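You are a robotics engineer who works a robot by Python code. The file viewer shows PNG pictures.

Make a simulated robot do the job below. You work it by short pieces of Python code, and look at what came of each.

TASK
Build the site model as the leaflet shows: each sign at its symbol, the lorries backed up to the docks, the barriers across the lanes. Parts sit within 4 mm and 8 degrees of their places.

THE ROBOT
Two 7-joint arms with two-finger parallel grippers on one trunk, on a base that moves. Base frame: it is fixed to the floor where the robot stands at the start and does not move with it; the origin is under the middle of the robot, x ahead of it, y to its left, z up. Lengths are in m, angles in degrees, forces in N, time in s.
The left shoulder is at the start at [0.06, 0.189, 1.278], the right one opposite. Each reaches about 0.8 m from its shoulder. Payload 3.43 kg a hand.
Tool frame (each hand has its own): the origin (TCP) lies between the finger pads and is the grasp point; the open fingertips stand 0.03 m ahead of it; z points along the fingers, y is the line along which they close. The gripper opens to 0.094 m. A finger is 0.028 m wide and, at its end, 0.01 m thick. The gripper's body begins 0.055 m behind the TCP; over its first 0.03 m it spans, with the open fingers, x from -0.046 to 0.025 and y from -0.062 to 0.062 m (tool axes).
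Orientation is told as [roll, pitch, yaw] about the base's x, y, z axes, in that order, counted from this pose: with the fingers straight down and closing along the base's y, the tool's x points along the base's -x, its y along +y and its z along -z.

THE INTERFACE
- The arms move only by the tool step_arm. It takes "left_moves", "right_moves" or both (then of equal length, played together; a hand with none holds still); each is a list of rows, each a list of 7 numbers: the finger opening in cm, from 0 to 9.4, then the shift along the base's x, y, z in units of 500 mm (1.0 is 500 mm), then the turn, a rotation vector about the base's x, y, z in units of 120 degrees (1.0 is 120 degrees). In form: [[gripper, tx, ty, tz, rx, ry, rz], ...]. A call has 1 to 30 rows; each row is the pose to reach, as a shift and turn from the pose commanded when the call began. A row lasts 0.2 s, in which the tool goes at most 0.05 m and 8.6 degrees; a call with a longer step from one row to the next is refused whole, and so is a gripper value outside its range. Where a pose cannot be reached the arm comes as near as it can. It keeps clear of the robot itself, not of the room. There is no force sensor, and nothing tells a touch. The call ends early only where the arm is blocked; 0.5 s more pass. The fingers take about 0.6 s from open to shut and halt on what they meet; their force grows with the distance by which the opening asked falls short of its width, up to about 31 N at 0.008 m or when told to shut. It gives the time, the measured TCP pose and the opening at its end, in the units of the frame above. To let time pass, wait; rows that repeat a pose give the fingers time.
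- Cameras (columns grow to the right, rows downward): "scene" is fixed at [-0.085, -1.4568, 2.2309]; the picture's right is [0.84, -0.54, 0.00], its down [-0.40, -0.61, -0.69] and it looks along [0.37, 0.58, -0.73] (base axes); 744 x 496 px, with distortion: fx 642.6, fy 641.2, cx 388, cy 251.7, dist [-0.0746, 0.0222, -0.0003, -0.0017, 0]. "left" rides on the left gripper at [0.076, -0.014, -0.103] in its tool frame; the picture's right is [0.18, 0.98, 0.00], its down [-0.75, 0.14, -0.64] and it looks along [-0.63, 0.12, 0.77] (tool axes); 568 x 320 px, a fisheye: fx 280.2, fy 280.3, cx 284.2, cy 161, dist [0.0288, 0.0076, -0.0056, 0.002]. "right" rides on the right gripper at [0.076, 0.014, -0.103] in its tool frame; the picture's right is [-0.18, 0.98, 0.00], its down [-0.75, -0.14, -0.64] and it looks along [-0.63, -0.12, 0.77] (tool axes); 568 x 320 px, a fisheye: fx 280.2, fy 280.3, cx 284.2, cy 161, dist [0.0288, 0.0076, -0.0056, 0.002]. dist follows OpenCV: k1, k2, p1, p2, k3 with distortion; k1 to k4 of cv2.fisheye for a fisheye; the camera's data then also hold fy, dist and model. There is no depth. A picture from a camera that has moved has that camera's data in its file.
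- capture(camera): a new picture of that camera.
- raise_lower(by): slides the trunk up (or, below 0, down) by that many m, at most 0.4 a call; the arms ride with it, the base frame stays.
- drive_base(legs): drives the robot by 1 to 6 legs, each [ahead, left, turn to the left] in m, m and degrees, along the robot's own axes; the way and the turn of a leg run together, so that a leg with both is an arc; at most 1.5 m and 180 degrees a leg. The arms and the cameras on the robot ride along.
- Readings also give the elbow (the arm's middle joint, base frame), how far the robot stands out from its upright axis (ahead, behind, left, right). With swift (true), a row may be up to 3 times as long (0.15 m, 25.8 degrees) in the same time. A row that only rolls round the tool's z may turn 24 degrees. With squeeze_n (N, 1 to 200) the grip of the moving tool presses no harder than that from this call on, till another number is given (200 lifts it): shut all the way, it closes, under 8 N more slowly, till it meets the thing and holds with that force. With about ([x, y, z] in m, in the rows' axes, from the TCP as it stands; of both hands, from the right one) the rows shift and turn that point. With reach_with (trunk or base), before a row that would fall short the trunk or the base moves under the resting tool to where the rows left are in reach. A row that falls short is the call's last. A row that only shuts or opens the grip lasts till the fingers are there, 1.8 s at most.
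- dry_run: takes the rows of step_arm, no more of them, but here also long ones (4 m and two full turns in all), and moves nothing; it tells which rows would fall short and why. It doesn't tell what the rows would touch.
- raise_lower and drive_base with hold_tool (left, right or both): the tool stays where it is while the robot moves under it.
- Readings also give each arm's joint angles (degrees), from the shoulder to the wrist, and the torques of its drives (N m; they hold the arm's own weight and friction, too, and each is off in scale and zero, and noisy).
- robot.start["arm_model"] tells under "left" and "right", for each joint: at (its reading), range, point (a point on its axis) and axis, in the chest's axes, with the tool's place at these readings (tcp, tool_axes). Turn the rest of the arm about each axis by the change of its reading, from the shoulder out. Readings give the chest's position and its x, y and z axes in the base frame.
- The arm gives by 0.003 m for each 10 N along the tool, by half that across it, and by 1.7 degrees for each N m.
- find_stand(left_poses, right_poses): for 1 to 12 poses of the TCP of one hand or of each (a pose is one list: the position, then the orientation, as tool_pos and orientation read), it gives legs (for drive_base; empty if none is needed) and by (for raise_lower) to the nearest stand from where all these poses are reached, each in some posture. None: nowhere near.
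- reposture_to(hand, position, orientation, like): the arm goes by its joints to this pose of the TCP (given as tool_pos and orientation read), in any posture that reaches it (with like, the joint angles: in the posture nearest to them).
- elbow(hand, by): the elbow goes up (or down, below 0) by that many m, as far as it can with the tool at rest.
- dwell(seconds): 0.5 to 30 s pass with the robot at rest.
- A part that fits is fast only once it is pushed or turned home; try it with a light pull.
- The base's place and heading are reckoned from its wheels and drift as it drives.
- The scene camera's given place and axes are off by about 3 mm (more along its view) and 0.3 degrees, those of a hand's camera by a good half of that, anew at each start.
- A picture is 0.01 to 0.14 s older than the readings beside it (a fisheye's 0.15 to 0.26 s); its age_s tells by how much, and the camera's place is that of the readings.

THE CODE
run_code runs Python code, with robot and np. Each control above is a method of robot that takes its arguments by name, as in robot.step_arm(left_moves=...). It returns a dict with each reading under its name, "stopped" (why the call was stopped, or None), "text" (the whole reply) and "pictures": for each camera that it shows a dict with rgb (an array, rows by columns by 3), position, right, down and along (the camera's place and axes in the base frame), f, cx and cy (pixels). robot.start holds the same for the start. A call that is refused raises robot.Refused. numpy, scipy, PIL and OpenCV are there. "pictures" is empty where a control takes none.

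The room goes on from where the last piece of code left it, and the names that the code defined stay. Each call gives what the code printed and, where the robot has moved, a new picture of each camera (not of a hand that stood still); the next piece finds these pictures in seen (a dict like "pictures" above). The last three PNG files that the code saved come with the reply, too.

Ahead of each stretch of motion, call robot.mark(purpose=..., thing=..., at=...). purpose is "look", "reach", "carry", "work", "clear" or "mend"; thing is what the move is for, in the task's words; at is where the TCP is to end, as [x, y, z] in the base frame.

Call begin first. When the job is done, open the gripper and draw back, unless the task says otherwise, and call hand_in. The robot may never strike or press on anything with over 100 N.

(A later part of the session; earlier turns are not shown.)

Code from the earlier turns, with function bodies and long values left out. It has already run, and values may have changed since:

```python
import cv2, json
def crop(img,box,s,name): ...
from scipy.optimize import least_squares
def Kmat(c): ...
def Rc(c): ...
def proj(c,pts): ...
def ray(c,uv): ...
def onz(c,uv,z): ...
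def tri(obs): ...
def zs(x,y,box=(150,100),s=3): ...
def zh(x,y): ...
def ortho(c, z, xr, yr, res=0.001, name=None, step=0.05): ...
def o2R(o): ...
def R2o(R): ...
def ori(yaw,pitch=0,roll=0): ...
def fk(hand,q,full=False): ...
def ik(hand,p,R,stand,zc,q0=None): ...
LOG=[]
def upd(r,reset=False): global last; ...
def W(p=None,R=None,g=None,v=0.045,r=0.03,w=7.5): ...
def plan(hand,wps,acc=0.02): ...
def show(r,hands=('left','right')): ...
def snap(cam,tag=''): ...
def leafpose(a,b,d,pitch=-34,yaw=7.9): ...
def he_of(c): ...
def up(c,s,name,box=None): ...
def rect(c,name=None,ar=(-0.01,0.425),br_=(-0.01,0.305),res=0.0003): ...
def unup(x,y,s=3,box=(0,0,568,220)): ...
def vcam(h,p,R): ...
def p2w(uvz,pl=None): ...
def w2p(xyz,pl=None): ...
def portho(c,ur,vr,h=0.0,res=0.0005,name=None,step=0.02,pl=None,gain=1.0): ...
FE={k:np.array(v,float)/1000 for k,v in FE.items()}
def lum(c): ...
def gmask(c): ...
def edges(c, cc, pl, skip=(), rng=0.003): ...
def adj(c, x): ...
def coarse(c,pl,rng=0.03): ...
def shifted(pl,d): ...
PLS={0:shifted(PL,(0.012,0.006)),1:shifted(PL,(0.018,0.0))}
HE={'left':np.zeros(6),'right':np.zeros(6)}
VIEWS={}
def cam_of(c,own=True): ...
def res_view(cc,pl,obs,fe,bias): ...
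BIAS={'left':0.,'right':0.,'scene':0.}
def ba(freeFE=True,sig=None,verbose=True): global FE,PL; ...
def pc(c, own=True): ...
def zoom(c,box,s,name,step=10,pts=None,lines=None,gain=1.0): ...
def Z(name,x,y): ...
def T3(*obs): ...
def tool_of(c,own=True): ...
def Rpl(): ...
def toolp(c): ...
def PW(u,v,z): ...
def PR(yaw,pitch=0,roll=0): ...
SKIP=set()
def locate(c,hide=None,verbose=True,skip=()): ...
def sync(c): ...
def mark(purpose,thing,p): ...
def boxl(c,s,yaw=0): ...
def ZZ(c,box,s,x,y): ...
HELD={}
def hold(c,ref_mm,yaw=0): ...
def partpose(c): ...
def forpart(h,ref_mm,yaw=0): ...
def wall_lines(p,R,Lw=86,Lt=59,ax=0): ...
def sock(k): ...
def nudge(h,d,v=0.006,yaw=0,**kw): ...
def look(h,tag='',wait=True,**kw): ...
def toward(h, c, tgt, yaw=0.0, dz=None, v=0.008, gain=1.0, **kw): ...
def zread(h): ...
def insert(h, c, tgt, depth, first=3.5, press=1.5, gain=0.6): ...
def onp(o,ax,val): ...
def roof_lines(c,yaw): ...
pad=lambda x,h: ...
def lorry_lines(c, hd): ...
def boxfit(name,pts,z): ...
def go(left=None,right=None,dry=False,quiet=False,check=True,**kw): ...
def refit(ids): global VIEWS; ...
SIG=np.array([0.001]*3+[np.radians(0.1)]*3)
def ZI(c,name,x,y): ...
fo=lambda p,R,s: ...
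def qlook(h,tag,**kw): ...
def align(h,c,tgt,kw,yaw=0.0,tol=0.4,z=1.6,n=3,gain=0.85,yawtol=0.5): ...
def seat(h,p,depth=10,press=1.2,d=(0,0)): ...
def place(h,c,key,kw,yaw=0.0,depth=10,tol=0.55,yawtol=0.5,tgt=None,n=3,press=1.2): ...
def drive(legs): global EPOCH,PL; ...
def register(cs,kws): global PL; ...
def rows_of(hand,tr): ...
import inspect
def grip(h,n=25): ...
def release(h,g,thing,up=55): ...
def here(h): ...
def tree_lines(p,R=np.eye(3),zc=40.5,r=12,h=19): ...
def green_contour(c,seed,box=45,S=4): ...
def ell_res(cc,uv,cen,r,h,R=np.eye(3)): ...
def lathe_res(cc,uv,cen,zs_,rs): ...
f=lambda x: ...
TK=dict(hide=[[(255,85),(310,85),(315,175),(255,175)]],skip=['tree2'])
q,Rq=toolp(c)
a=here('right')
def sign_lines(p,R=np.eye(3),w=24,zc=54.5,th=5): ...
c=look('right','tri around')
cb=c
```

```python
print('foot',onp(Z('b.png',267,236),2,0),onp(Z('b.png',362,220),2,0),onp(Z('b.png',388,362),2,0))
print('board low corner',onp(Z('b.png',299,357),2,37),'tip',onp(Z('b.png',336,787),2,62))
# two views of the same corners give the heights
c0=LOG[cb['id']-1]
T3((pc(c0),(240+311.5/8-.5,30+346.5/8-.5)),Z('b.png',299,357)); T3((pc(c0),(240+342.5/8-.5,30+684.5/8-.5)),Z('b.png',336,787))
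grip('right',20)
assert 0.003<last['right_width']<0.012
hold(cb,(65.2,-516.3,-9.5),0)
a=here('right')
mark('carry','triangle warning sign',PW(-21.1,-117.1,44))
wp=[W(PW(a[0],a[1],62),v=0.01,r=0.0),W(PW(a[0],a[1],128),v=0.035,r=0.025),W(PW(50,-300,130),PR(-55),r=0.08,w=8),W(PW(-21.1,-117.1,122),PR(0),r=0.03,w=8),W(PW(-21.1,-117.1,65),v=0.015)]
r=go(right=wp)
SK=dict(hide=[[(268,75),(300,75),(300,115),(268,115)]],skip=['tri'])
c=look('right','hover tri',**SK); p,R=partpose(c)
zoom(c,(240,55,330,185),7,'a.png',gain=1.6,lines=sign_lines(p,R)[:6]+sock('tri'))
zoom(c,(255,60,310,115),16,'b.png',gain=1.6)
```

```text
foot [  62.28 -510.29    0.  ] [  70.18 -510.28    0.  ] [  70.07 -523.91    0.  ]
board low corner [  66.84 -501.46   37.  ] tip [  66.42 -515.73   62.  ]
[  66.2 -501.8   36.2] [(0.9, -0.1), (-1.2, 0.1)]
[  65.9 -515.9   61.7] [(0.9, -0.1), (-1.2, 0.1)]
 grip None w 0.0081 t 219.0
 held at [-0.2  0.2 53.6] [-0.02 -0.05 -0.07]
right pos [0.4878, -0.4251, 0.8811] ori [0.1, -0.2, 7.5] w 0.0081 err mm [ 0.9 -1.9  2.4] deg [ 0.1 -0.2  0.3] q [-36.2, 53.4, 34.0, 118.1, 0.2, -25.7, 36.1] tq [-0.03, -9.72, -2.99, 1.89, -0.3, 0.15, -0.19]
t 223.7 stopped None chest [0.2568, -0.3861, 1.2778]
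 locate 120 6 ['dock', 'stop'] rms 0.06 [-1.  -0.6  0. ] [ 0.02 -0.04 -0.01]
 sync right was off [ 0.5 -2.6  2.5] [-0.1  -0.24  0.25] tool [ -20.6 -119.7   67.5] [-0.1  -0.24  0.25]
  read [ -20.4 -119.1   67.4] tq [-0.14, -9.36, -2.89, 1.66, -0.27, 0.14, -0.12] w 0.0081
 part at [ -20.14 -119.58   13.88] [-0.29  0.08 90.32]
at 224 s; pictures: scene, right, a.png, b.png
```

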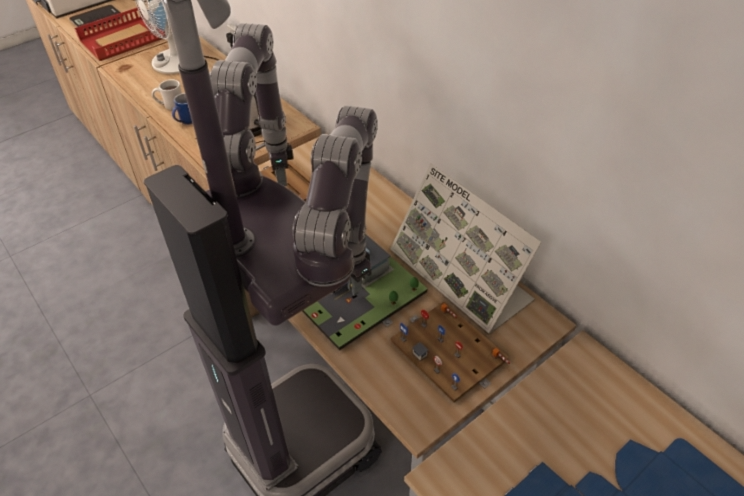

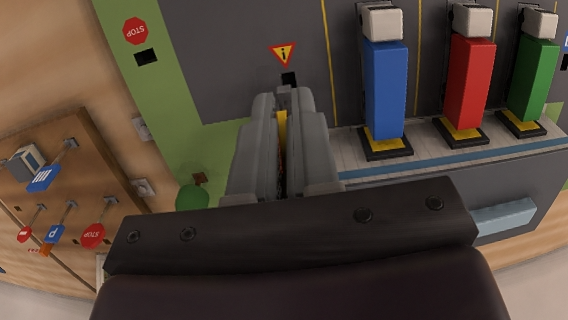

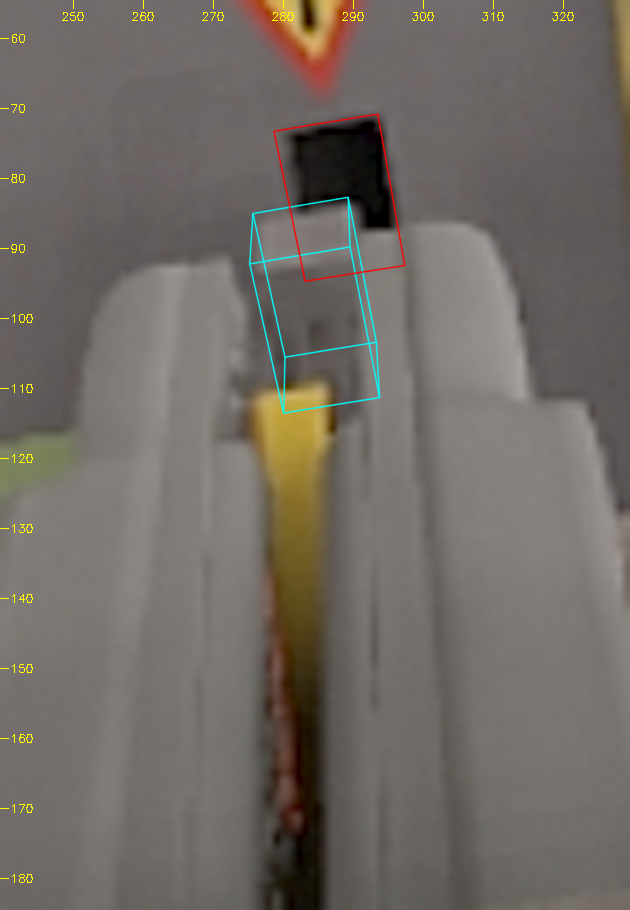

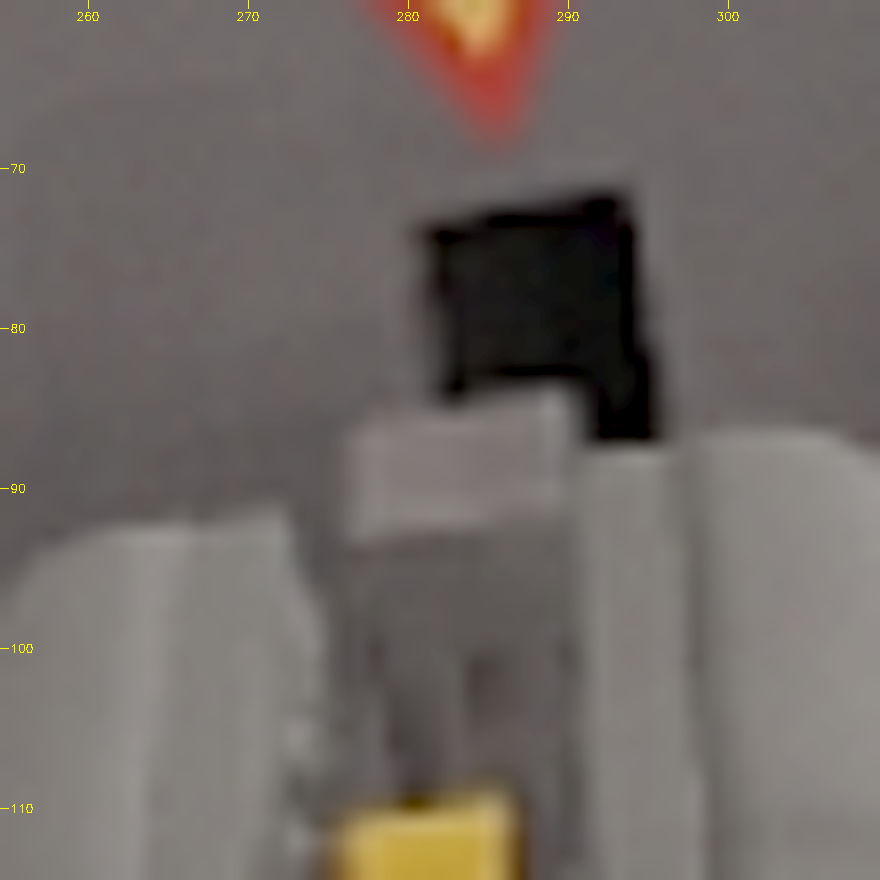

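```python
def foot_fit(c,name,bl,br,tl=None,tr=None,tz=None,half=7.2,ret=False):
    # front face of the held foot (bottom and top corners in the zoom) -> in-hand offset, tool frame
    q,Rq=toolp(c); cc=pc(c); o=Rq.T@(cc['position']-q)*1000; H=HELD[c['cam']]; tz=H['t'][2]*1000 if tz is None else tz
    def P(xy,z):
        d=Rq.T@ray(*Z(name,*xy))[0]; return o+d*(z-o[2])/d[2]
    pts=[P(bl,tz),P(br,tz)]+([P(tl,tz-10),P(tr,tz-10)] if tl else [])
    print(' tool-frame corners',np.round(pts,2).tolist())
    m=np.mean(pts,0); t=np.array([m[0]-half,m[1],tz]); print(' t',np.round(t,2),'was',np.round(H['t']*1000,2)); return t/1000
t=foot_fit(c,'b.png',(347,420),(568,386),(347,542),(568,514))
HELD['right']['t']=t
SK=dict(hide=[[(268,79),(300,75),(300,115),(268,115)]],skip=['tri'])
c,p=place('right',c,'tri',SK,yaw=90,yawtol=1.5,tol=0.6,press=1.0)
zoom(c,(240,55,330,185),7,'a.png',gain=1.6,lines=sock('tri'))
```

```text
tool-frame corners [[6.42, -3.71, 53.58], [6.29, 4.7, 53.58], [6.14, -3.53, 43.58], [5.79, 4.43, 43.58]]
 t [-1.04  0.47 53.58] was [-0.21  0.2  53.58]
 move [ -1.54   1.92 -11.88] 0.0
 [121] part [ -21.45 -117.53    0.55] [-0.32 -0.03 90.43] edges 4 rms 0.04 tq [-0.04, -9.14, -2.57, 1.97, -0.16, 0.19]
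 went -2.1 of -3.3 [-0.48, -8.73, -2.65, 1.27, -0.2, 0.22, -0.1]
 total -8.8 of -10.5 [0.26, -7.17, -1.38, 1.75, -0.29, 0.35, -0.15]
 [122] part [ -21.39 -116.72   -9.36] [-0.44 -0.08 90.38] edges 4 rms 0.01 tq [-0.31, -7.2, -1.54, 1.83, -0.3, 0.4]
at 227 s; pictures: scene, right, a.png
```

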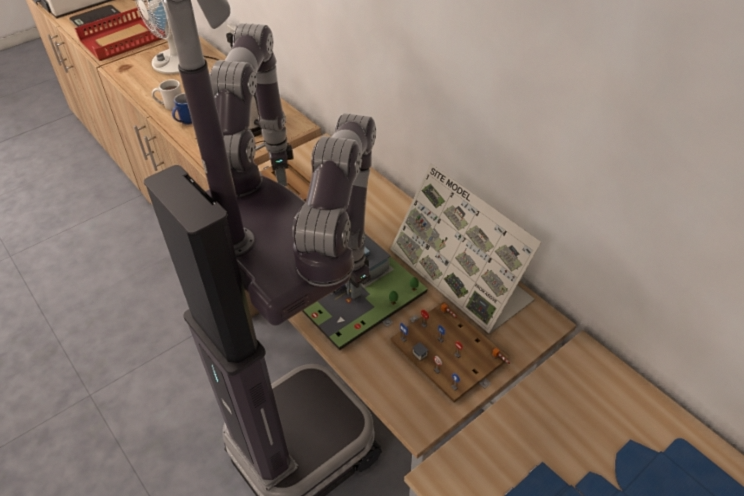

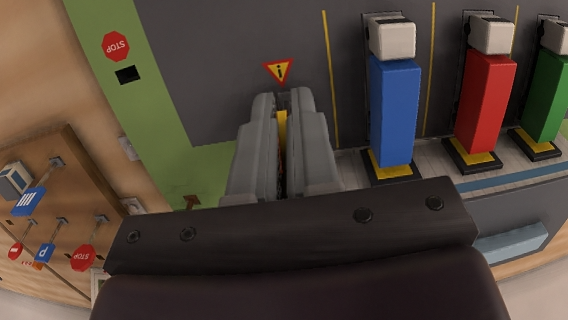

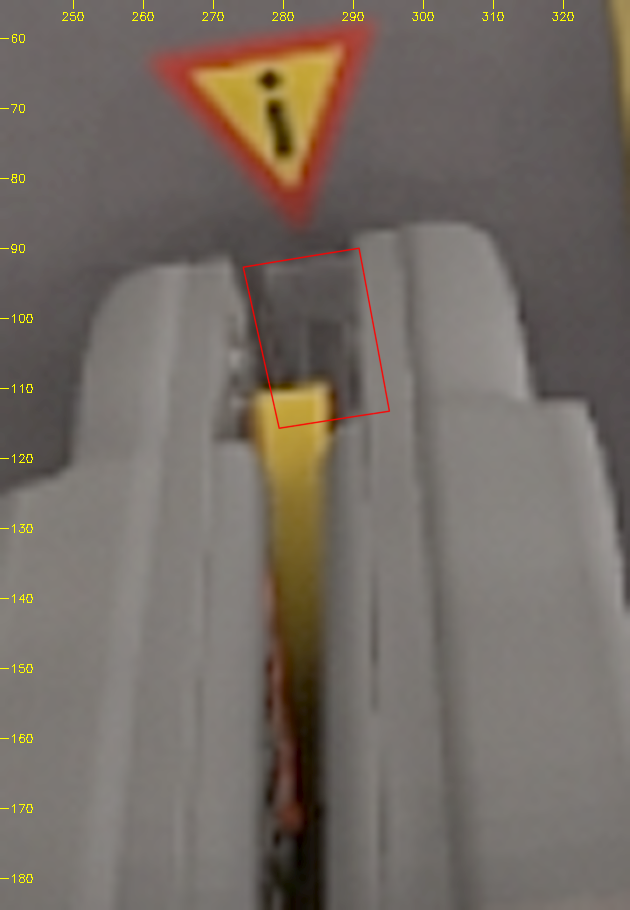

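```python
for c in LOG:
    if c['cam']=='right' and c['id'] in VIEWS and len(VIEWS[c['id']]['obs'])>=10: print(c['id'],c['tag'],len(VIEWS[c['id']]['obs']),np.round(pc(c)['position']*1000),end=' | ')
```

```text
1 start 31 [-407. -165.  402.] | 4 A 78 [-185. -493.  401.] | 9 park 80 [-105. -280.  241.] | 13 hover shortR 68 [-105. -281.  240.] | 15 near shortR 64 [-106. -282.  240.] | 18 in shortR 64 [-106. -282.  240.] | 21 in shortR 64 [-106. -282.  240.] | 24 seat shortR 64 [-106. -282.  240.] | 26 seat shortR 64 [-106. -282.  240.] | 30 rest 64 [-105. -282.  240.] | 33 rest 64 [-106. -282.  240.] | 35 wallR 65 [-106. -282.  240.] | 39 hover shortL 48 [-106. -281.  241.] | 45 hover back 44 [-105. -282.  241.] | 47 near back 44 [-106. -282.  241.] | 50 seat back 44 [-106. -282.  240.] | 56 hover dock 24 [-106. -282.  240.] | 58 near dock 24 [-106. -282.  240.] | 60 seat dock 24 [-107. -282.  240.] | 63 fix dock 24 [-106. -282.  240.] | 65 seat dock 24 [-107. -282.  240.] | 69 hover roof 24 [-106. -282.  241.] | 71 seat roof 24 [-106. -282.  240.] | 73 seat roof 24 [-106. -282.  240.] | 74 park 24 [-106. -282.  240.] | 79 hover green 35 [-101.   74.  174.] | 81 near green 30 [-89.  75. 160.] | 83 align 30 [-91.  74. 159.] | 84 align 30 [-91.  73. 159.] | 85 align 30 [-91.  74. 159.] | 86 seat green 32 [-90.  74. 148.] | 89 hover red 29 [-97.  15. 169.] | 91 align 24 [-91.  14. 158.] | 92 align 26 [-91.  14. 158.] | 93 seat 25 [-90.  14. 155.] | 94 seat red 24 [-91.  14. 148.] | 95 B 24 [-68. -62. 228.] | 100 hover blue 20 [-102.  -48.  169.] | 101 align 19 [-100.  -45.  158.] | 102 align 19 [-98. -46. 157.] | 103 align 19 [-99. -46. 158.] | 104 seat 17 [-99. -45. 147.] | 107 hover tree A 16 [ 141. -132.  160.] | 108 align 16 [ 140. -130.  150.] | 109 align 15 [ 140. -130.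  149.] | 110 align 14 [ 142. -131.  150.] | 111 seat 13 [ 140. -130.  138.] | 114 hover tree B 12 [  62. -129.  163.] |
at 227 s; pictures: none, as the robot has not moved
```

```python
OCC=[((74.5,1,30),(116,214,62)),((74.5,1,66),(40,120,20))]+[((-26,v,12),(86,26,26)) for v in(60,0,-59)]+[((126.8,-206,25),(28,28,52)),((48.8,-206,25),(28,28,52))]
def flatmask(c):
    m=gmask(c).copy(); cc=pc(c); H_,W_=m.shape
    yy,xx=np.mgrid[:H_,:W_]; d=ray(cc,np.c_[xx.ravel(),yy.ravel()]); o=cc['position']*1000
    t=-o[2]/np.minimum(d[:,2],-1e-6); P=o+t[:,None]*d
    ok=(d[:,2]<-0.35)&(np.abs(P[:,0])<PLATE[0])&(np.abs(P[:,1])<PLATE[1])
    for cen,sz in OCC:
        lo=(np.array(cen)-np.array(sz)/2-o)/d; hi=(np.array(cen)+np.array(sz)/2-o)/d
        ok&=~(np.minimum(lo,hi).max(1)<np.maximum(lo,hi).min(1))
    m&=ok.reshape(H_,W_).astype(np.uint8); return m,P.reshape(H_,W_,3)
PLATE=(165,235)
def gray2(rgb):
    a=rgb.astype(np.float32); return np.clip(0.5*a[...,1]+0.5*a[...,0]+0.6*(a[...,1]-a[...,2])+10,0,255).astype(np.uint8)
def marks_of(c):
    m,P=flatmask(c); m=cv2.erode(m,np.ones((13,13),np.uint8)); g=cv2.cvtColor(c['rgb'],cv2.COLOR_RGB2GRAY)
    m[cv2.dilate((g<22).astype(np.uint8),np.ones((11,11),np.uint8))>0]=0   # not the sockets: they have depth
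    pts=cv2.goodFeaturesToTrack(cv2.GaussianBlur(g,(0,0),0.8),80,0.02,7,mask=m,blockSize=7)
    if pts is None: return np.zeros((0,3))
    return np.array([onp((pc(c),p),2,0) for p in pts[:,0,:]])/1000
def track(c,ref):
    if 'marks' not in ref: ref['marks']=marks_of(ref)
    m,P=flatmask(c); m=cv2.erode(m,np.ones((11,11),np.uint8)); H_,W_=m.shape
    uv=proj(pc(ref),P.reshape(-1,3)/1000).astype(np.float32).reshape(H_,W_,2)
    a=cv2.remap(cv2.cvtColor(ref['rgb'],cv2.COLOR_RGB2GRAY),uv[...,0],uv[...,1],cv2.INTER_CUBIC).astype(np.float32); b=cv2.cvtColor(c['rgb'],cv2.COLOR_RGB2GRAY).astype(np.float32)
    out=[]
    for X,p in zip(ref['marks'],proj(pc(c),ref['marks']) if len(ref['marks']) else []):
        x,y=np.round(p).astype(int)
        if not(11<x<W_-12 and 11<y<H_-12) or not m[y,x]: continue
        r=cv2.matchTemplate(b[y-10:y+11,x-10:x+11],a[y-6:y+7,x-6:x+7],cv2.TM_CCOEFF_NORMED); i,j=np.unravel_index(r.argmax(),r.shape)
        if r[i,j]<0.85 or not(0<i<8 and 0<j<8): continue
        n=r[i-1:i+2,j-1:j+2].astype(float); gx=(n[1,2]-n[1,0])/2; gy=(n[2,1]-n[0,1])/2
        Hs=np.array([[n[1,2]+n[1,0]-2*n[1,1],(n[2,2]+n[0,0]-n[0,2]-n[2,0])/4],[0,n[2,1]+n[0,1]-2*n[1,1]]]); Hs[1,0]=Hs[0,1]
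        if np.linalg.eigvalsh(-Hs).min()<0.02: continue
        s=-np.linalg.solve(Hs,[gx,gy])
        if np.abs(s).max()>1: continue
        out.append((X,p+[j-4,i-4]+s))
    return out
def locate(c,hide=None,verbose=True,skip=(),ref=None):
    if hide: c['hide']=hide
    pl=PLS[c['epoch']]; x=np.zeros(6); h=c['cam']; sk=set(SKIP)|set(skip); tr=[]
    for it in range(3):
        VIEWS[c['id']]=dict(x=x,obs=[])
        obs=edges(c,adj(c,HE[h]+x),pl,sk)
        if ref is not None and it<2: tr=track(c,ref)
        if len(obs)<3 and len(tr)<3: break
        if tr: Xw=p2w(np.array([t[0] for t in tr]),pl); U=np.array([t[1] for t in tr])
        def f(x):
            cc=adj(c,HE[h]+x); e=np.zeros(0)
            if obs: e=res_view(cc,pl,obs,FE,BIAS[h])/0.2
            if tr: e=np.r_[e,(proj(cc,Xw)-U).ravel()/0.25]
            return np.r_[np.sign(e)*np.sqrt(2*np.log1p(e*e/2)),x/SIG]
        x=least_squares(f,x,x_scale=0.001).x
    VIEWS[c['id']]=dict(x=x,obs=obs if len(obs)>=3 else [])
    if tr: print('  marks',len(tr),'rms %.2f'%np.sqrt(np.mean(np.minimum((proj(adj(c,HE[h]+x),Xw)-U)**2,1))),end='')
    if verbose and len(obs)>=3:
        e=res_view(adj(c,HE[h]+x),pl,obs,FE,BIAS[h]); print(' locate',c['id'],len(obs),sorted({o[0] for o in obs}),'rms %.2f'%np.sqrt(np.mean(np.minimum(e*e,1))),np.round(x[:3]*1000,1),np.round(np.degrees(x[3:]),2))
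ref=LOG[120]
for i in (121,122):
    partpose(LOG[i]); locate(LOG[i],ref=ref,**SK); partpose(LOG[i])
m,_=flatmask(ref); im=ref['rgb'].copy(); im[m==0]//=3
zoom(dict(ref,rgb=im),(0,0,568,320),2,'a.png',step=40,pts=ref['marks'],gain=1.3)
```

```text
part at [ -21.45 -117.53    0.55] [-0.32 -0.03 90.43]
  marks 9 rms 0.04 locate 121 4 ['stop'] rms 0.05 [-1.8  0.6 -0.5] [-0.01 -0.07  0.  ]
 part at [ -21.37 -117.66    0.46] [-0.32 -0.03 90.4 ]
 part at [ -21.39 -116.72   -9.36] [-0.44 -0.08 90.38]
  marks 9 rms 0.06 locate 122 4 ['stop'] rms 0.06 [-0.5 -0.6 -0.4] [ 0.03 -0.03  0.02]
 part at [ -21.31 -116.79   -9.37] [-0.43 -0.09 90.36]
at 227 s; pictures: a.png
```

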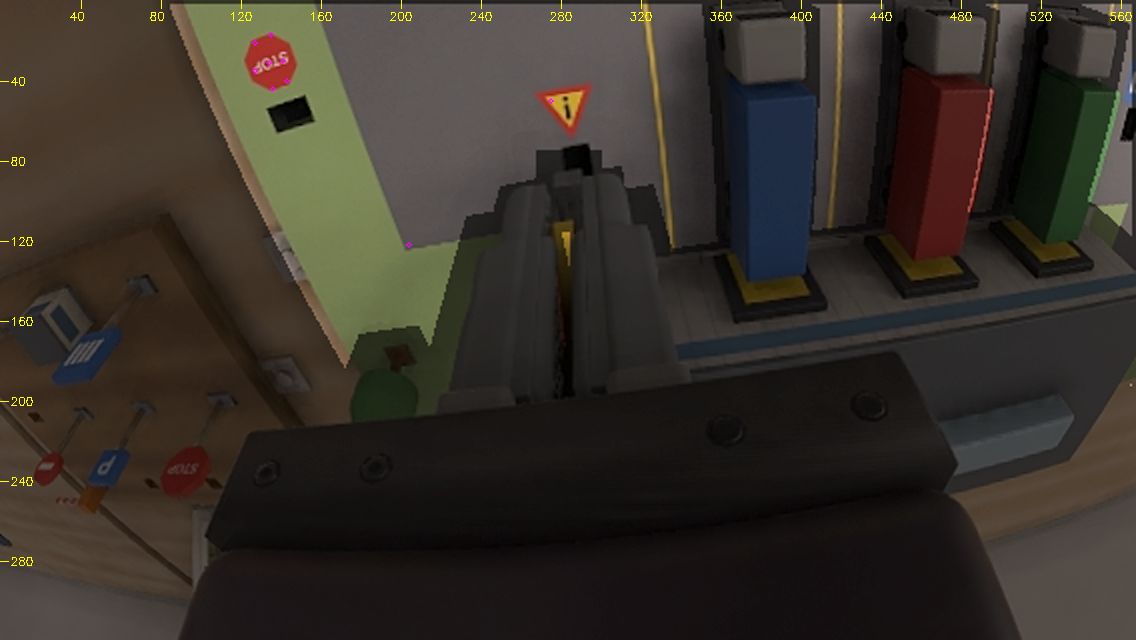

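```python
PLATE=(158,228)
SKIP.add('tri'); OCC.append(((-21.1,-117.1,32),(34,10,66)))
release('right',2.4,'triangle warning sign')
a=here('right')
mark('reach','parking sign',PW(65.5,-384.5,44))
r=go(right=[W(PW(a[0],a[1],70),v=0.02,r=0),W(PW(a[0],a[1],116),v=0.035,r=0.016),W(PW(65.5,-384.5,116),PR(-90),g=3.0,r=0.018,w=8),W(PW(65.5,-384.5,92),v=0.02)])
c=look('right','P hover'); cb=c
zoom(c,(240,30,340,150),8,'a.png',gain=1.5,lines=sign_lines((65.5,-384.5,-9.5)))
zoom(c,(240,30,340,150),8,'b.png',gain=1.5)
```

```text
released 0.0242
right pos [0.6065, -0.6769, 0.9041] ori [-0.2, 0.4, -83.2] w 0.0298 err mm [ 0.4  0.8 -1.6] deg [ 0.4  0.2 -0.4] q [30.3, 52.0, 23.9, 111.2, -1.9, -6.8, 62.4] tq [-0.33, -10.8, -4.44, 0.02, -0.14, 0.08, -0.19]
t 232.5 stopped None chest [0.2566, -0.3872, 1.279]
 sync right was off [ 0.6  1.  -1.5] [ 0.17  0.19 -0.39] tool [  66.1 -383.5   90.5] [ -0.19   0.17 -90.39]
  read [  66.2 -383.8   90.4] tq [0.2, -10.82, -4.72, 0.21, -0.28, 0.16, -0.13] w 0.0298
at 233 s; pictures: scene, right, a.png, b.png
```

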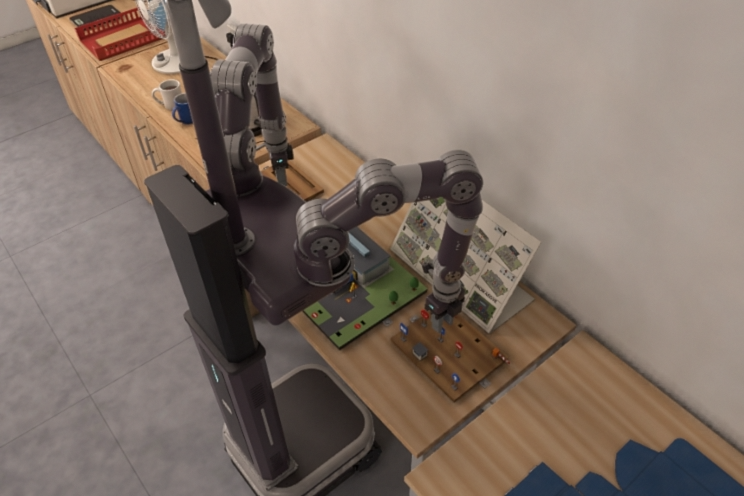

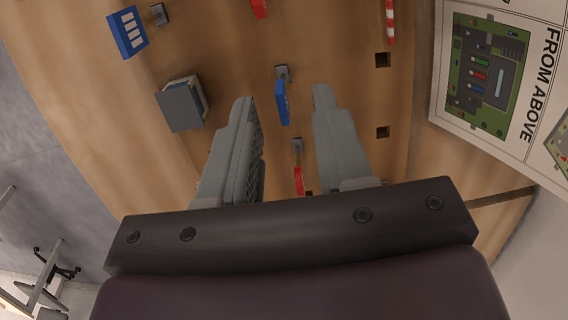

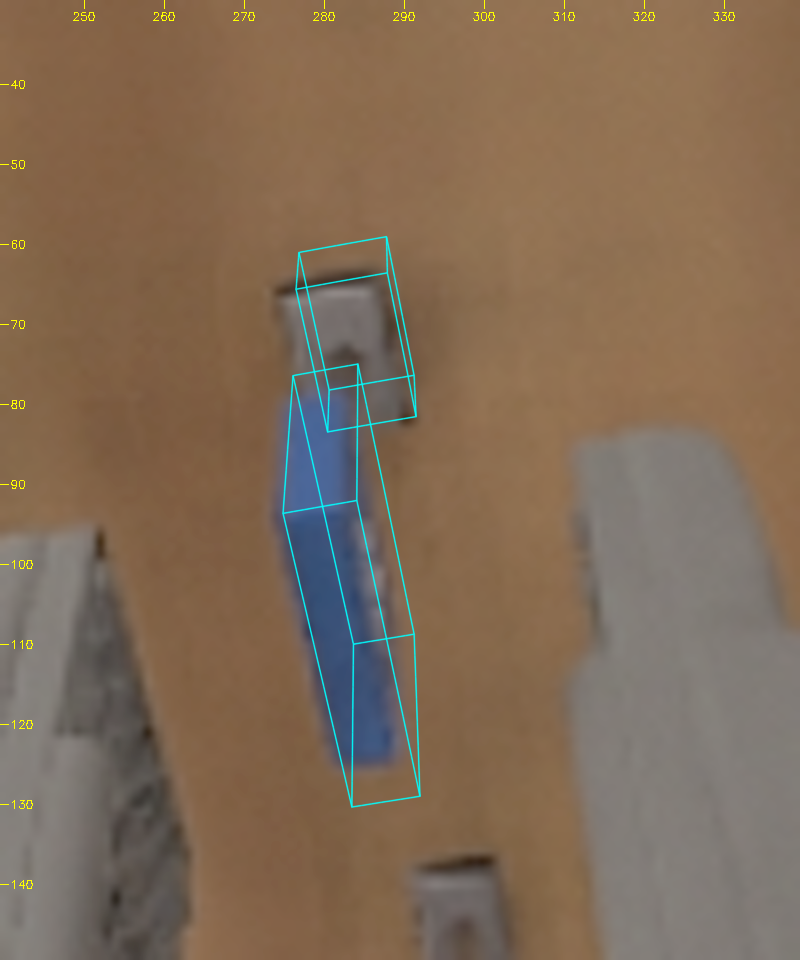

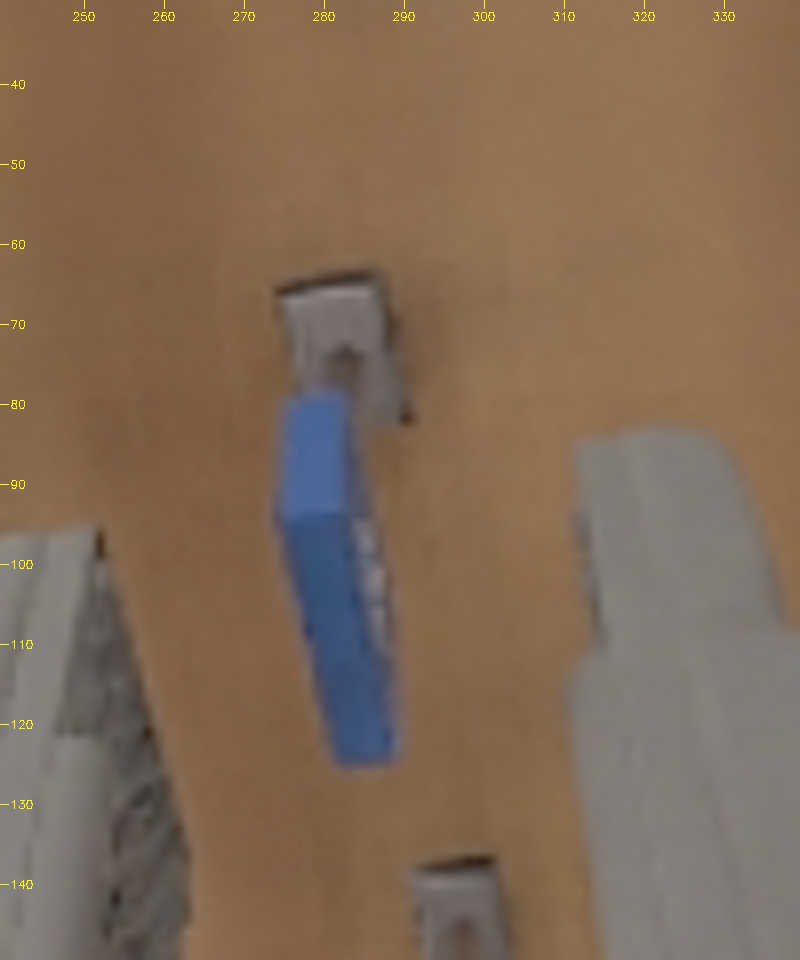

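```python
def footxy(name,l,r,half=7.2,sgn=-1):
    a,b=onp(Z(name,*l),2,0.3),onp(Z(name,*r),2,0.3); m=(a+b)/2
    print(' foot front',a[:2],b[:2],'centre',np.round([m[0],m[1]+sgn*half],1)); return np.array([m[0],m[1]+sgn*half])
f_=footxy('b.png',(282,298),(374,285)); print('board top',onp(Z('b.png',311,513),2,56),onp(Z('b.png',364,764),2,56))
r=go(right=[W(PW(f_[0],f_[1],72),PR(-90),v=0.02,r=0.008),W(PW(f_[0],f_[1],43),g=2.2,v=0.012)])
c=look('right','P around'); cb=c
zoom(c,(240,60,340,190),7,'b.png',gain=1.5)
```

```text
foot front [  59.95 -378.01] [  68.28 -378.35] centre [  64.1 -385.4]
board top [  64.74 -373.35   56.  ] [  64.46 -393.71   56.  ]
right pos [0.6047, -0.6789, 0.8562] ori [-0.1, -0.1, -82.9] w 0.0219 err mm [-0.2 -0.2 -0.5] deg [-0.1  0.1 -0.1] q [30.8, 60.6, 25.5, 104.0, -0.3, -10.2, 60.0] tq [0.14, -11.57, -4.13, 0.9, -0.27, 0.07, -0.17]
t 234.2 stopped None chest [0.2569, -0.3874, 1.279]
 sync right was off [-0.4  0.3 -1.1] [-0.14 -0.01 -0.08] tool [  63.7 -385.1   41.9] [  0.01  -0.14 -90.08]
  read [  64.1 -385.4   42.8] tq [-0.22, -11.15, -4.25, 0.7, -0.22, 0.15, -0.15] w 0.0219
at 235 s; pictures: scene, right, b.png
```

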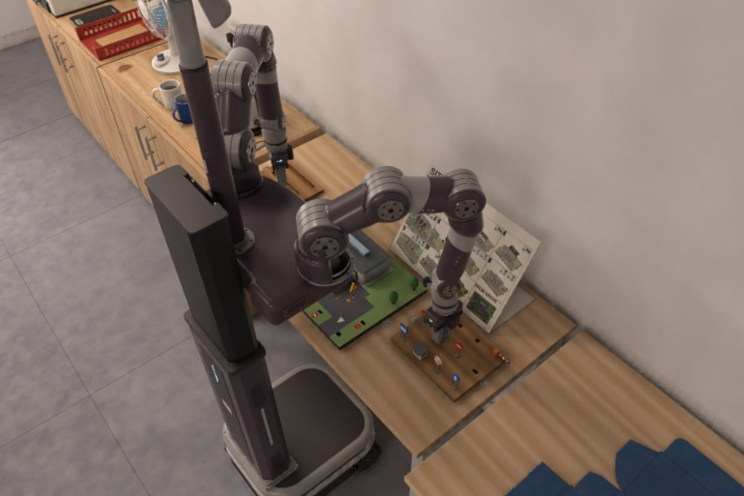

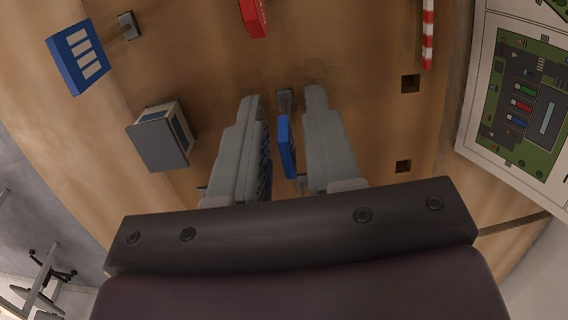

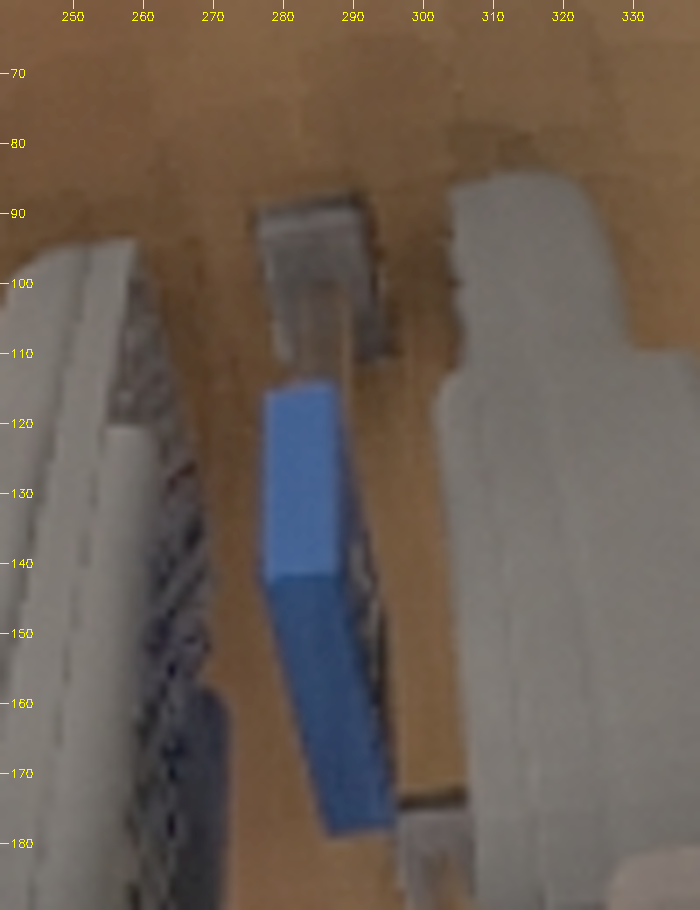

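```python
a=here('right')
wp=[W(PW(a[0],a[1],62),v=0.01,r=0.0),W(PW(a[0],a[1],140),v=0.035,r=0.03),W(PW(45,-150,150),PR(-50),r=0.08,w=8),W(PW(75,110,148),PR(0),r=0.06,w=8),W(PW(103,205,125),r=0.03),W(PW(103.9,206.2,67),v=0.015)]
wl=[W(PW(20,410,145),v=0.02)]
r=go(left=wl,right=wp,dry=True)
print(ik('right',PW(103.9,206.2,44),PR(0),(0.2533,-0.3854,7.5),1.279))
```

```text
23 rows: every row is in reach
(array([-56.,  92.,   2.,  41.,   0.,  45.,  57.]), 0.0)
at 235 s; pictures: scene
```

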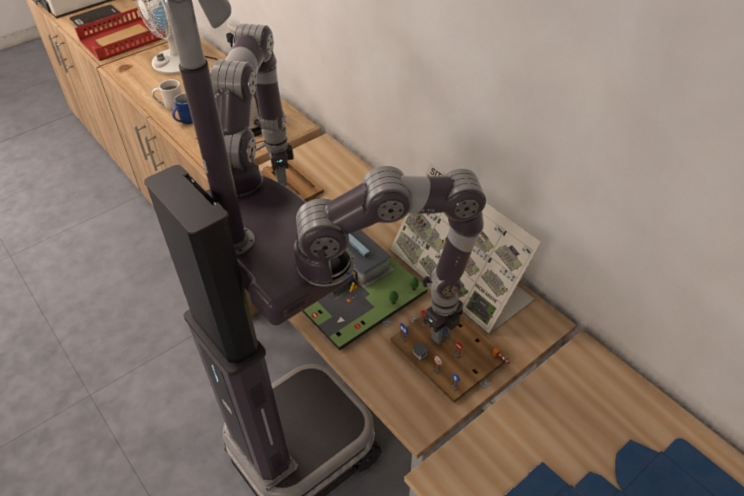

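```python
f_=footxy('b.png',(259,216),(360,206))
grip('right',20)
assert 0.003<last['right_width']<0.012
q,Rq=toolp(cb); hold(cb,(q[0]*1000+0.4,f_[1],q[2]*1000-52.6),0)
mark('carry','parking sign',PW(103.9,206.2,43))
r=go(left=wl,right=wp)
SK=dict(hide=[[(268,81),(300,77),(300,115),(268,115)]])
c=look('right','hover P',**SK); p,R=partpose(c); ch=c
zoom(c,(240,55,330,185),7,'a.png',gain=1.6,lines=sign_lines(p,R)[:6]+sock('P'))
zoom(c,(255,60,310,115),16,'b.png',gain=1.6)
```

```text
foot front [  61.   -376.31] [  69.1  -376.92] centre [  65.  -383.8]
 grip None w 0.0078 t 235.9
 held at [ 1.4  0.4 52.6] [ 0.01  0.14 -0.08]
left pos [0.4618, 0.1058, 0.9598] ori [-0.2, 0.1, -18.1] w 0.0305 err mm [-0.2  0.9  1.1] deg [ 0.   0.1 -0. ] q [52.3, 36.5, 35.1, 97.3, -0.2, 11.2, -77.8] tq [0.0, -12.57, -7.76, -1.98, 0.13, 0.03, -0.1]
right pos [0.5541, -0.3396, 0.9646] ori [0.2, 0.2, -21.9] w 0.0078 err mm [ -16.5 -252.8   83.9] deg [  0.2   0.2 -29.1] q [-38.9, 42.4, 20.7, 114.6, 4.3, 2.1, 64.2] tq [0.08, -10.2, -5.47, -0.91, -0.21, 0.19, -0.15]
t 240.1 stopped None chest [0.2569, -0.3855, 1.2792]
t: 240.1
left_tool_pos: [0.4618, 0.1058, 0.9598]
left_orientation: [-0.2, 0.1, -18.1]
left_width: 0.0305
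left_joint angles: [52.3, 36.5, 35.1, 97.3, -0.2, 11.2, -77.8]
left_joint torques: [0.0, -12.57, -7.76, -1.98, 0.13, 0.03, -0.1]
left_elbow: [0.4184, 0.0313, 1.423]
right_tool_pos: [0.5541, -0.3396, 0.9646]
right_orientation: [0.2, 0.2, -21.9]
right_width: 0.0078
right_joint angles: [-38.9, 42.4, 20.7, 114.6, 4.3, 2.1, 64.2]
right_joint torques: [0.08, -10.2, -5.47, -0.91, -0.21, 0.19, -0.15]
right_elbow: [0.5192, -0.374, 1.4385]
right hand out of reach, approached as far as the arm can: row 13 (row 13: the arm can't take that pose from this posture; short by 0.013 m and 2.0 degrees)
left joints allow a turn about the tool's z of: [90.0, -250.0]
right joints allow a turn about the tool's z of: [260.0, -240.0]
trunk travel left (down, up): [-0.852, 0.138]
robot x, y, heading: [0.2533, -0.3854, 7.5]
stands out: [0.361, 0.23, 0.516, 0.279]
chest position: [0.2569, -0.3855, 1.2792]
chest axes: [[0.9911, 0.133, -0.0012], [-0.133, 0.9911, -0.0017], [0.0009, 0.0018, 1.0]]
Traceback (most recent call last):
  File "code127", line 7, in <module>
    r=go(left=wl,right=wp)
  File "code76", line 14, in go
    if w and np.linalg.norm(np.array(r[h+'_tool_pos'])-STATE[h]['p'])>0.018: print(r['text']); raise RuntimeError('fell short')
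                                                                                               ^^^^^^^^^^^^^^^^^^^^^^^^^^^^^^^^
RuntimeError: fell short
at 240 s; pictures: scene, right, left
```

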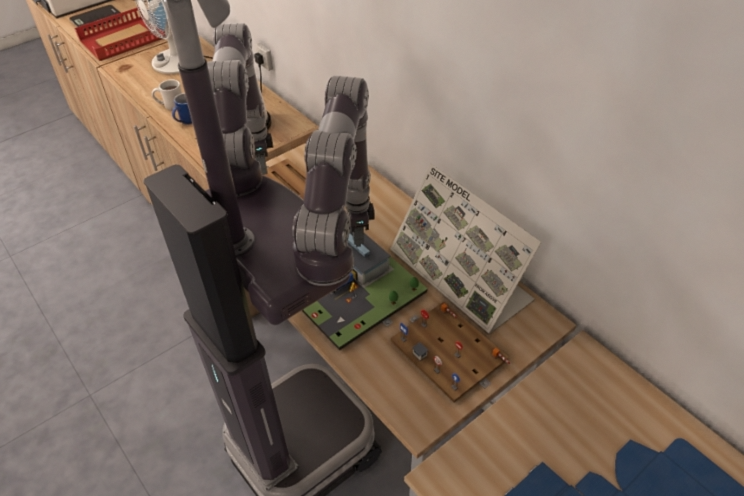

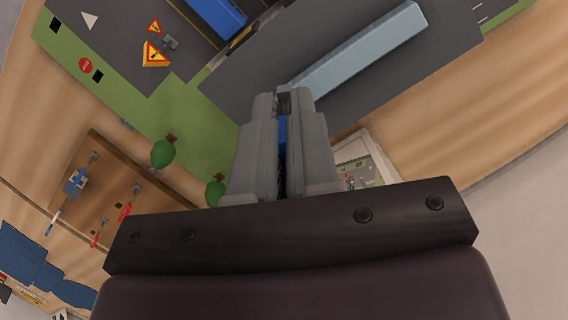

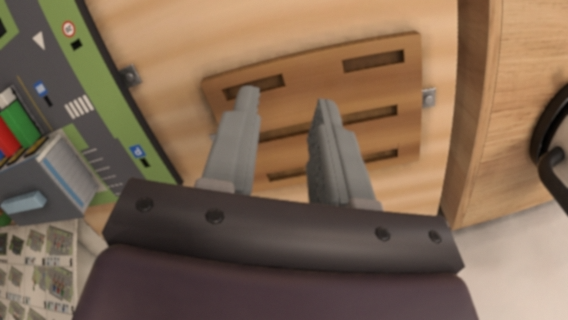

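```python
upd(last,True)
c=look('right','P midway',wait=False,hide=[[(268,81),(300,77),(300,115),(268,115)]])
wp=[W(PW(80,110,148),PR(0),r=0.06,w=6,v=0.035),W(PW(103,205,125),r=0.03,v=0.035),W(PW(103.9,206.2,67),v=0.015)]
r=go(right=wp,dry=True)
```

```text
locate 125 8 ['barR', 'stop'] rms 0.11 [-0.2  0.6 -0.3] [-0.02 -0.02 -0.02]
 sync right was off [-0.4  0.5 -0.7] [-0.16 -0.19  0.01] tool [ 55.7 -42.  150.3] [  0.15  -0.05 -29.05]
  read [ 56.  -42.6 150.9] tq [0.08, -10.2, -5.47, -0.91, -0.21, 0.19, -0.15] w 0.0078
13 rows: every row is in reach
at 240 s; pictures: scene
```

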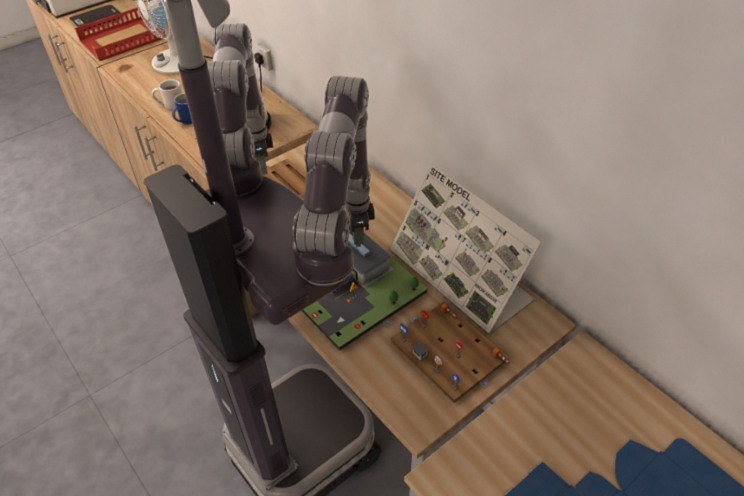

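```python
wp[-1]=W(PW(103.9,206.2,70),v=0.015)
mark('carry','parking sign',PW(103.9,206.2,43))
r=go(right=wp)
SK=dict(hide=[[(268,81),(300,77),(300,115),(268,115)]])
c=look('right','hover P',**SK); p,R=partpose(c); ch=c
zoom(c,(240,45,330,175),7,'a.png',gain=1.6,lines=sign_lines(p,R)[:6]+sock('P'))
zoom(c,(255,60,310,115),16,'b.png',gain=1.6)
```

```text
right pos [0.5728, -0.086, 0.882] ori [0.4, 0.3, 7.4] w 0.0078 err mm [ 2.2  0.8 -1.7] deg [0.4 0.3 0.2] q [-56.4, 87.8, -1.1, 49.6, 0.6, 43.4, 56.3] tq [-0.23, -16.43, -8.3, -3.93, -0.18, 0.17, -0.16]
t 243.2 stopped None chest [0.2557, -0.3855, 1.2796]
 sync right was off [ 1.4  0.8 -1.1] [0.35 0.15 0.13] tool [105.3 207.   68.9] [0.35 0.15 0.13]
  read [106.2 206.7  68.4] tq [-0.19, -16.91, -8.5, -3.66, -0.23, 0.09, -0.16] w 0.0078
 part at [103.77 207.7   16.27] [ 0.29 -0.34 90.21]
at 244 s; pictures: scene, right, a.png, b.png
```

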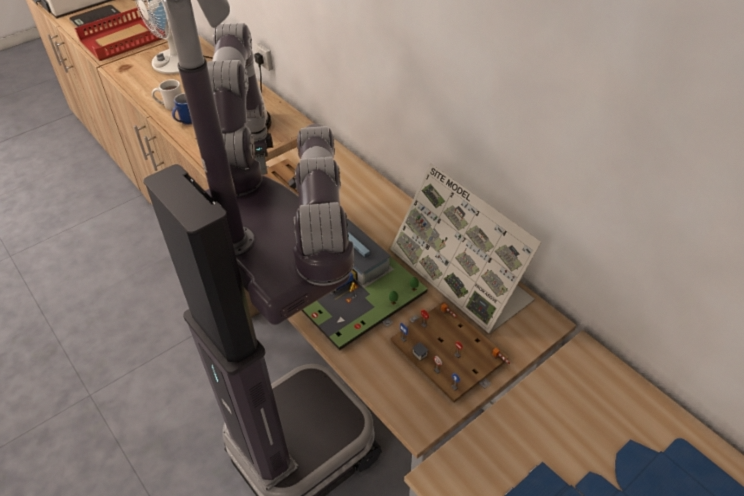

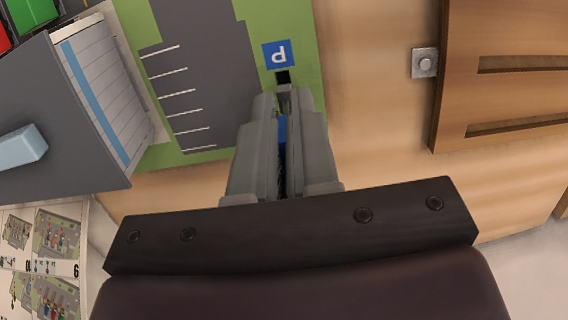

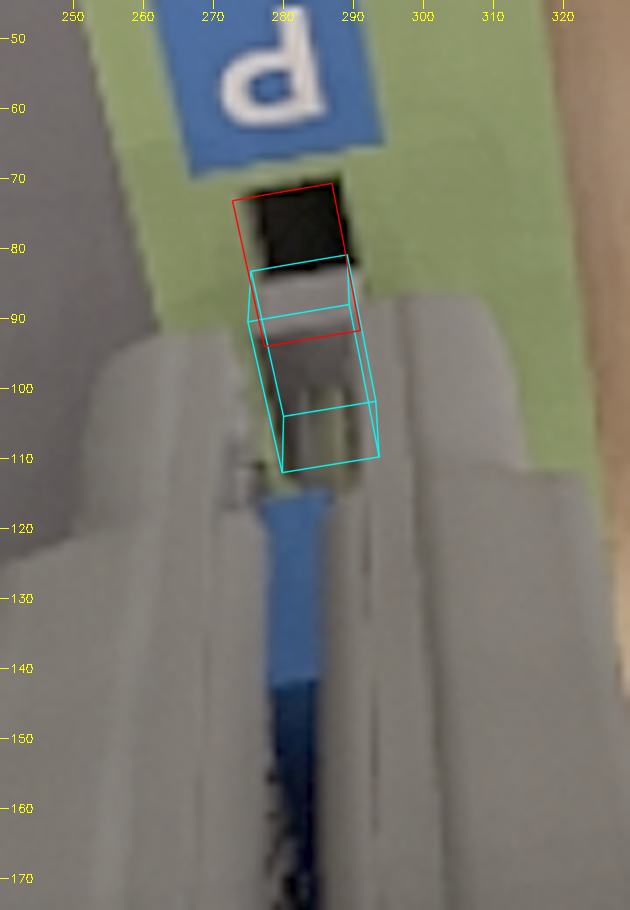

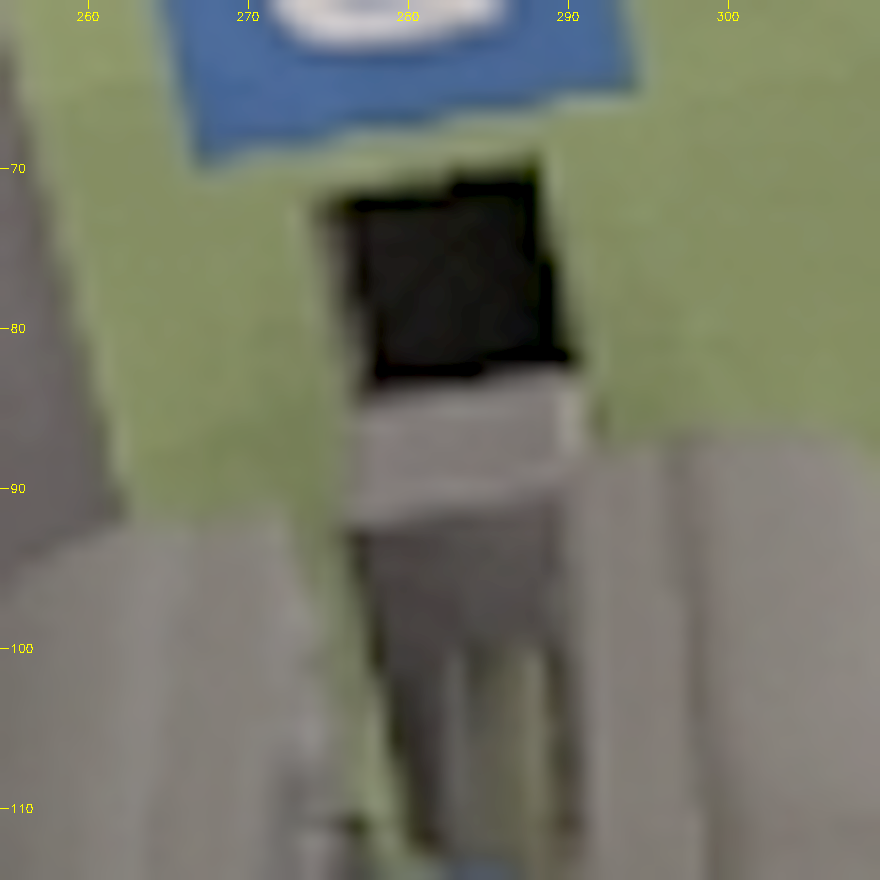

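```python
def sockfront(name,l,r,half):
    a,b=onp(Z(name,*l),2,0),onp(Z(name,*r),2,0); print(' socket front',a[:2],b[:2],'width %.1f'%np.linalg.norm(a-b)); return a,b
sockfront('b.png',(303,196),(537,158),7.8)
t=foot_fit(ch,'b.png',(356,402),(581,366),(345,530),(575,490))
keep=dict(VIEWS[ch['id']])
for i in (79,81,86,89,100):
    locate(ch,ref=LOG[i],**SK); print(' ref',i,np.round(toolp(ch)[0]*1000,1)); sockfront('b.png',(303,196),(537,158),7.8)
VIEWS[ch['id']]=keep
```

```text
socket front [ 95.34 202.18] [ 95.45 211.72] width 9.5
 tool-frame corners [[7.52, -3.12, 52.6], [7.44, 5.37, 52.6], [7.08, -3.39, 42.6], [7.14, 4.89, 42.6]]
 t [ 0.1   0.94 52.6 ] was [ 1.4   0.39 52.6 ]
  marks 5 rms 0.06 ref 79 [105.8 206.3  69.5]
 socket front [ 96.06 201.42] [ 96.18 210.99] width 9.6
  marks 6 rms 0.18 ref 81 [105.7 206.2  69.4]
 socket front [ 96.01 201.33] [ 96.12 210.9 ] width 9.6
  marks 4 rms 0.17 ref 86 [105.6 206.2  69.4]
 socket front [ 95.93 201.33] [ 96.04 210.89] width 9.6
  marks 4 rms 0.37 ref 89 [105.9 206.2  69. ]
 socket front [ 96.   201.37] [ 96.12 210.91] width 9.5
Traceback (most recent call last):
  File "code130", line 8, in <module>
    locate(ch,ref=LOG[i],**SK); print(' ref',i,np.round(toolp(ch)[0]*1000,1)); sockfront('b.png',(303,196),(537,158),7.8)
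    ~~~~~~^^^^^^^^^^^^^^^^^^^^
  File "code123", line 55, in locate
    if tr: print('  marks',len(tr),'rms %.2f'%np.sqrt(np.mean(np.minimum((proj(adj(c,HE[h]+x),Xw)-U)**2,1))),end='')
                                                                                              ^^
UnboundLocalError: cannot access local variable 'Xw' where it is not associated with a value
at 244 s; pictures: none, as the robot has not moved
```

```python
src=inspect.getsource(locate).replace("if len(obs)<3 and len(tr)<3: break","if len(obs)<3 and len(tr)<3: tr=[]; break"); 
import linecache
def define(src,name='<def>'):
    fn='<%s%d>'%(name,len(linecache.cache)); linecache.cache[fn]=(len(src),None,src.splitlines(True),fn); exec(compile(src,fn,'exec'),globals())
define(src)
locate(ch,ref=LOG[79],**SK); sync(ch)
HELD['right']['t']=np.array([0.0002,0.0009,0.0528]); partpose(ch)
ch.pop('marks',None)
K2=dict(SK,ref=ch,skip=['P'])
c,p=place('right',ch,'P',K2,yaw=90,yawtol=1.5,tol=0.6,press=1.0)
zoom(c,(240,55,330,185),7,'a.png',gain=1.6,lines=sock('P'))
```

```text
marks 5 rms 0.06 sync right was off [ 0.5 -0.7  0.6] [-0.02 -0.02 -0.04] tool [105.8 206.3  69.5] [0.34 0.13 0.1 ]
 part at [105.44 207.52  16.7 ] [ 0.27 -0.33 90.18]
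 move [ -1.31  -1.15 -14.7 ] 0.0
  marks 19 rms 0.10 [127] part [105.02 206.79   2.13] [ 0.33 -0.3  90.21] edges 0 rms -1.00 tq [0.0, -16.33, -8.31, -3.68, -0.22, 0.12]
 move [-0.95 -0.53 -0.13] 0.0
  marks 20 rms 0.09 [128] part [103.54 206.64   1.77] [ 0.29 -0.26 90.19] edges 0 rms -1.00 tq [0.09, -16.28, -8.66, -4.16, -0.19, 0.2]
 went -4.8 of -4.6 [0.5, -16.16, -7.61, -3.17, -0.33, 0.37, -0.19]
 total -12.3 of -11.8 [0.34, -14.78, -7.16, -3.0, -0.43, 0.47, -0.13]
  marks 18 rms 0.26 [129] part [104.18 205.99 -10.73] [ 0.32 -0.41 90.22] edges 0 rms -1.00 tq [0.3, -14.61, -7.28, -2.83, -0.36, 0.43]
at 248 s; pictures: scene, right, a.png
```

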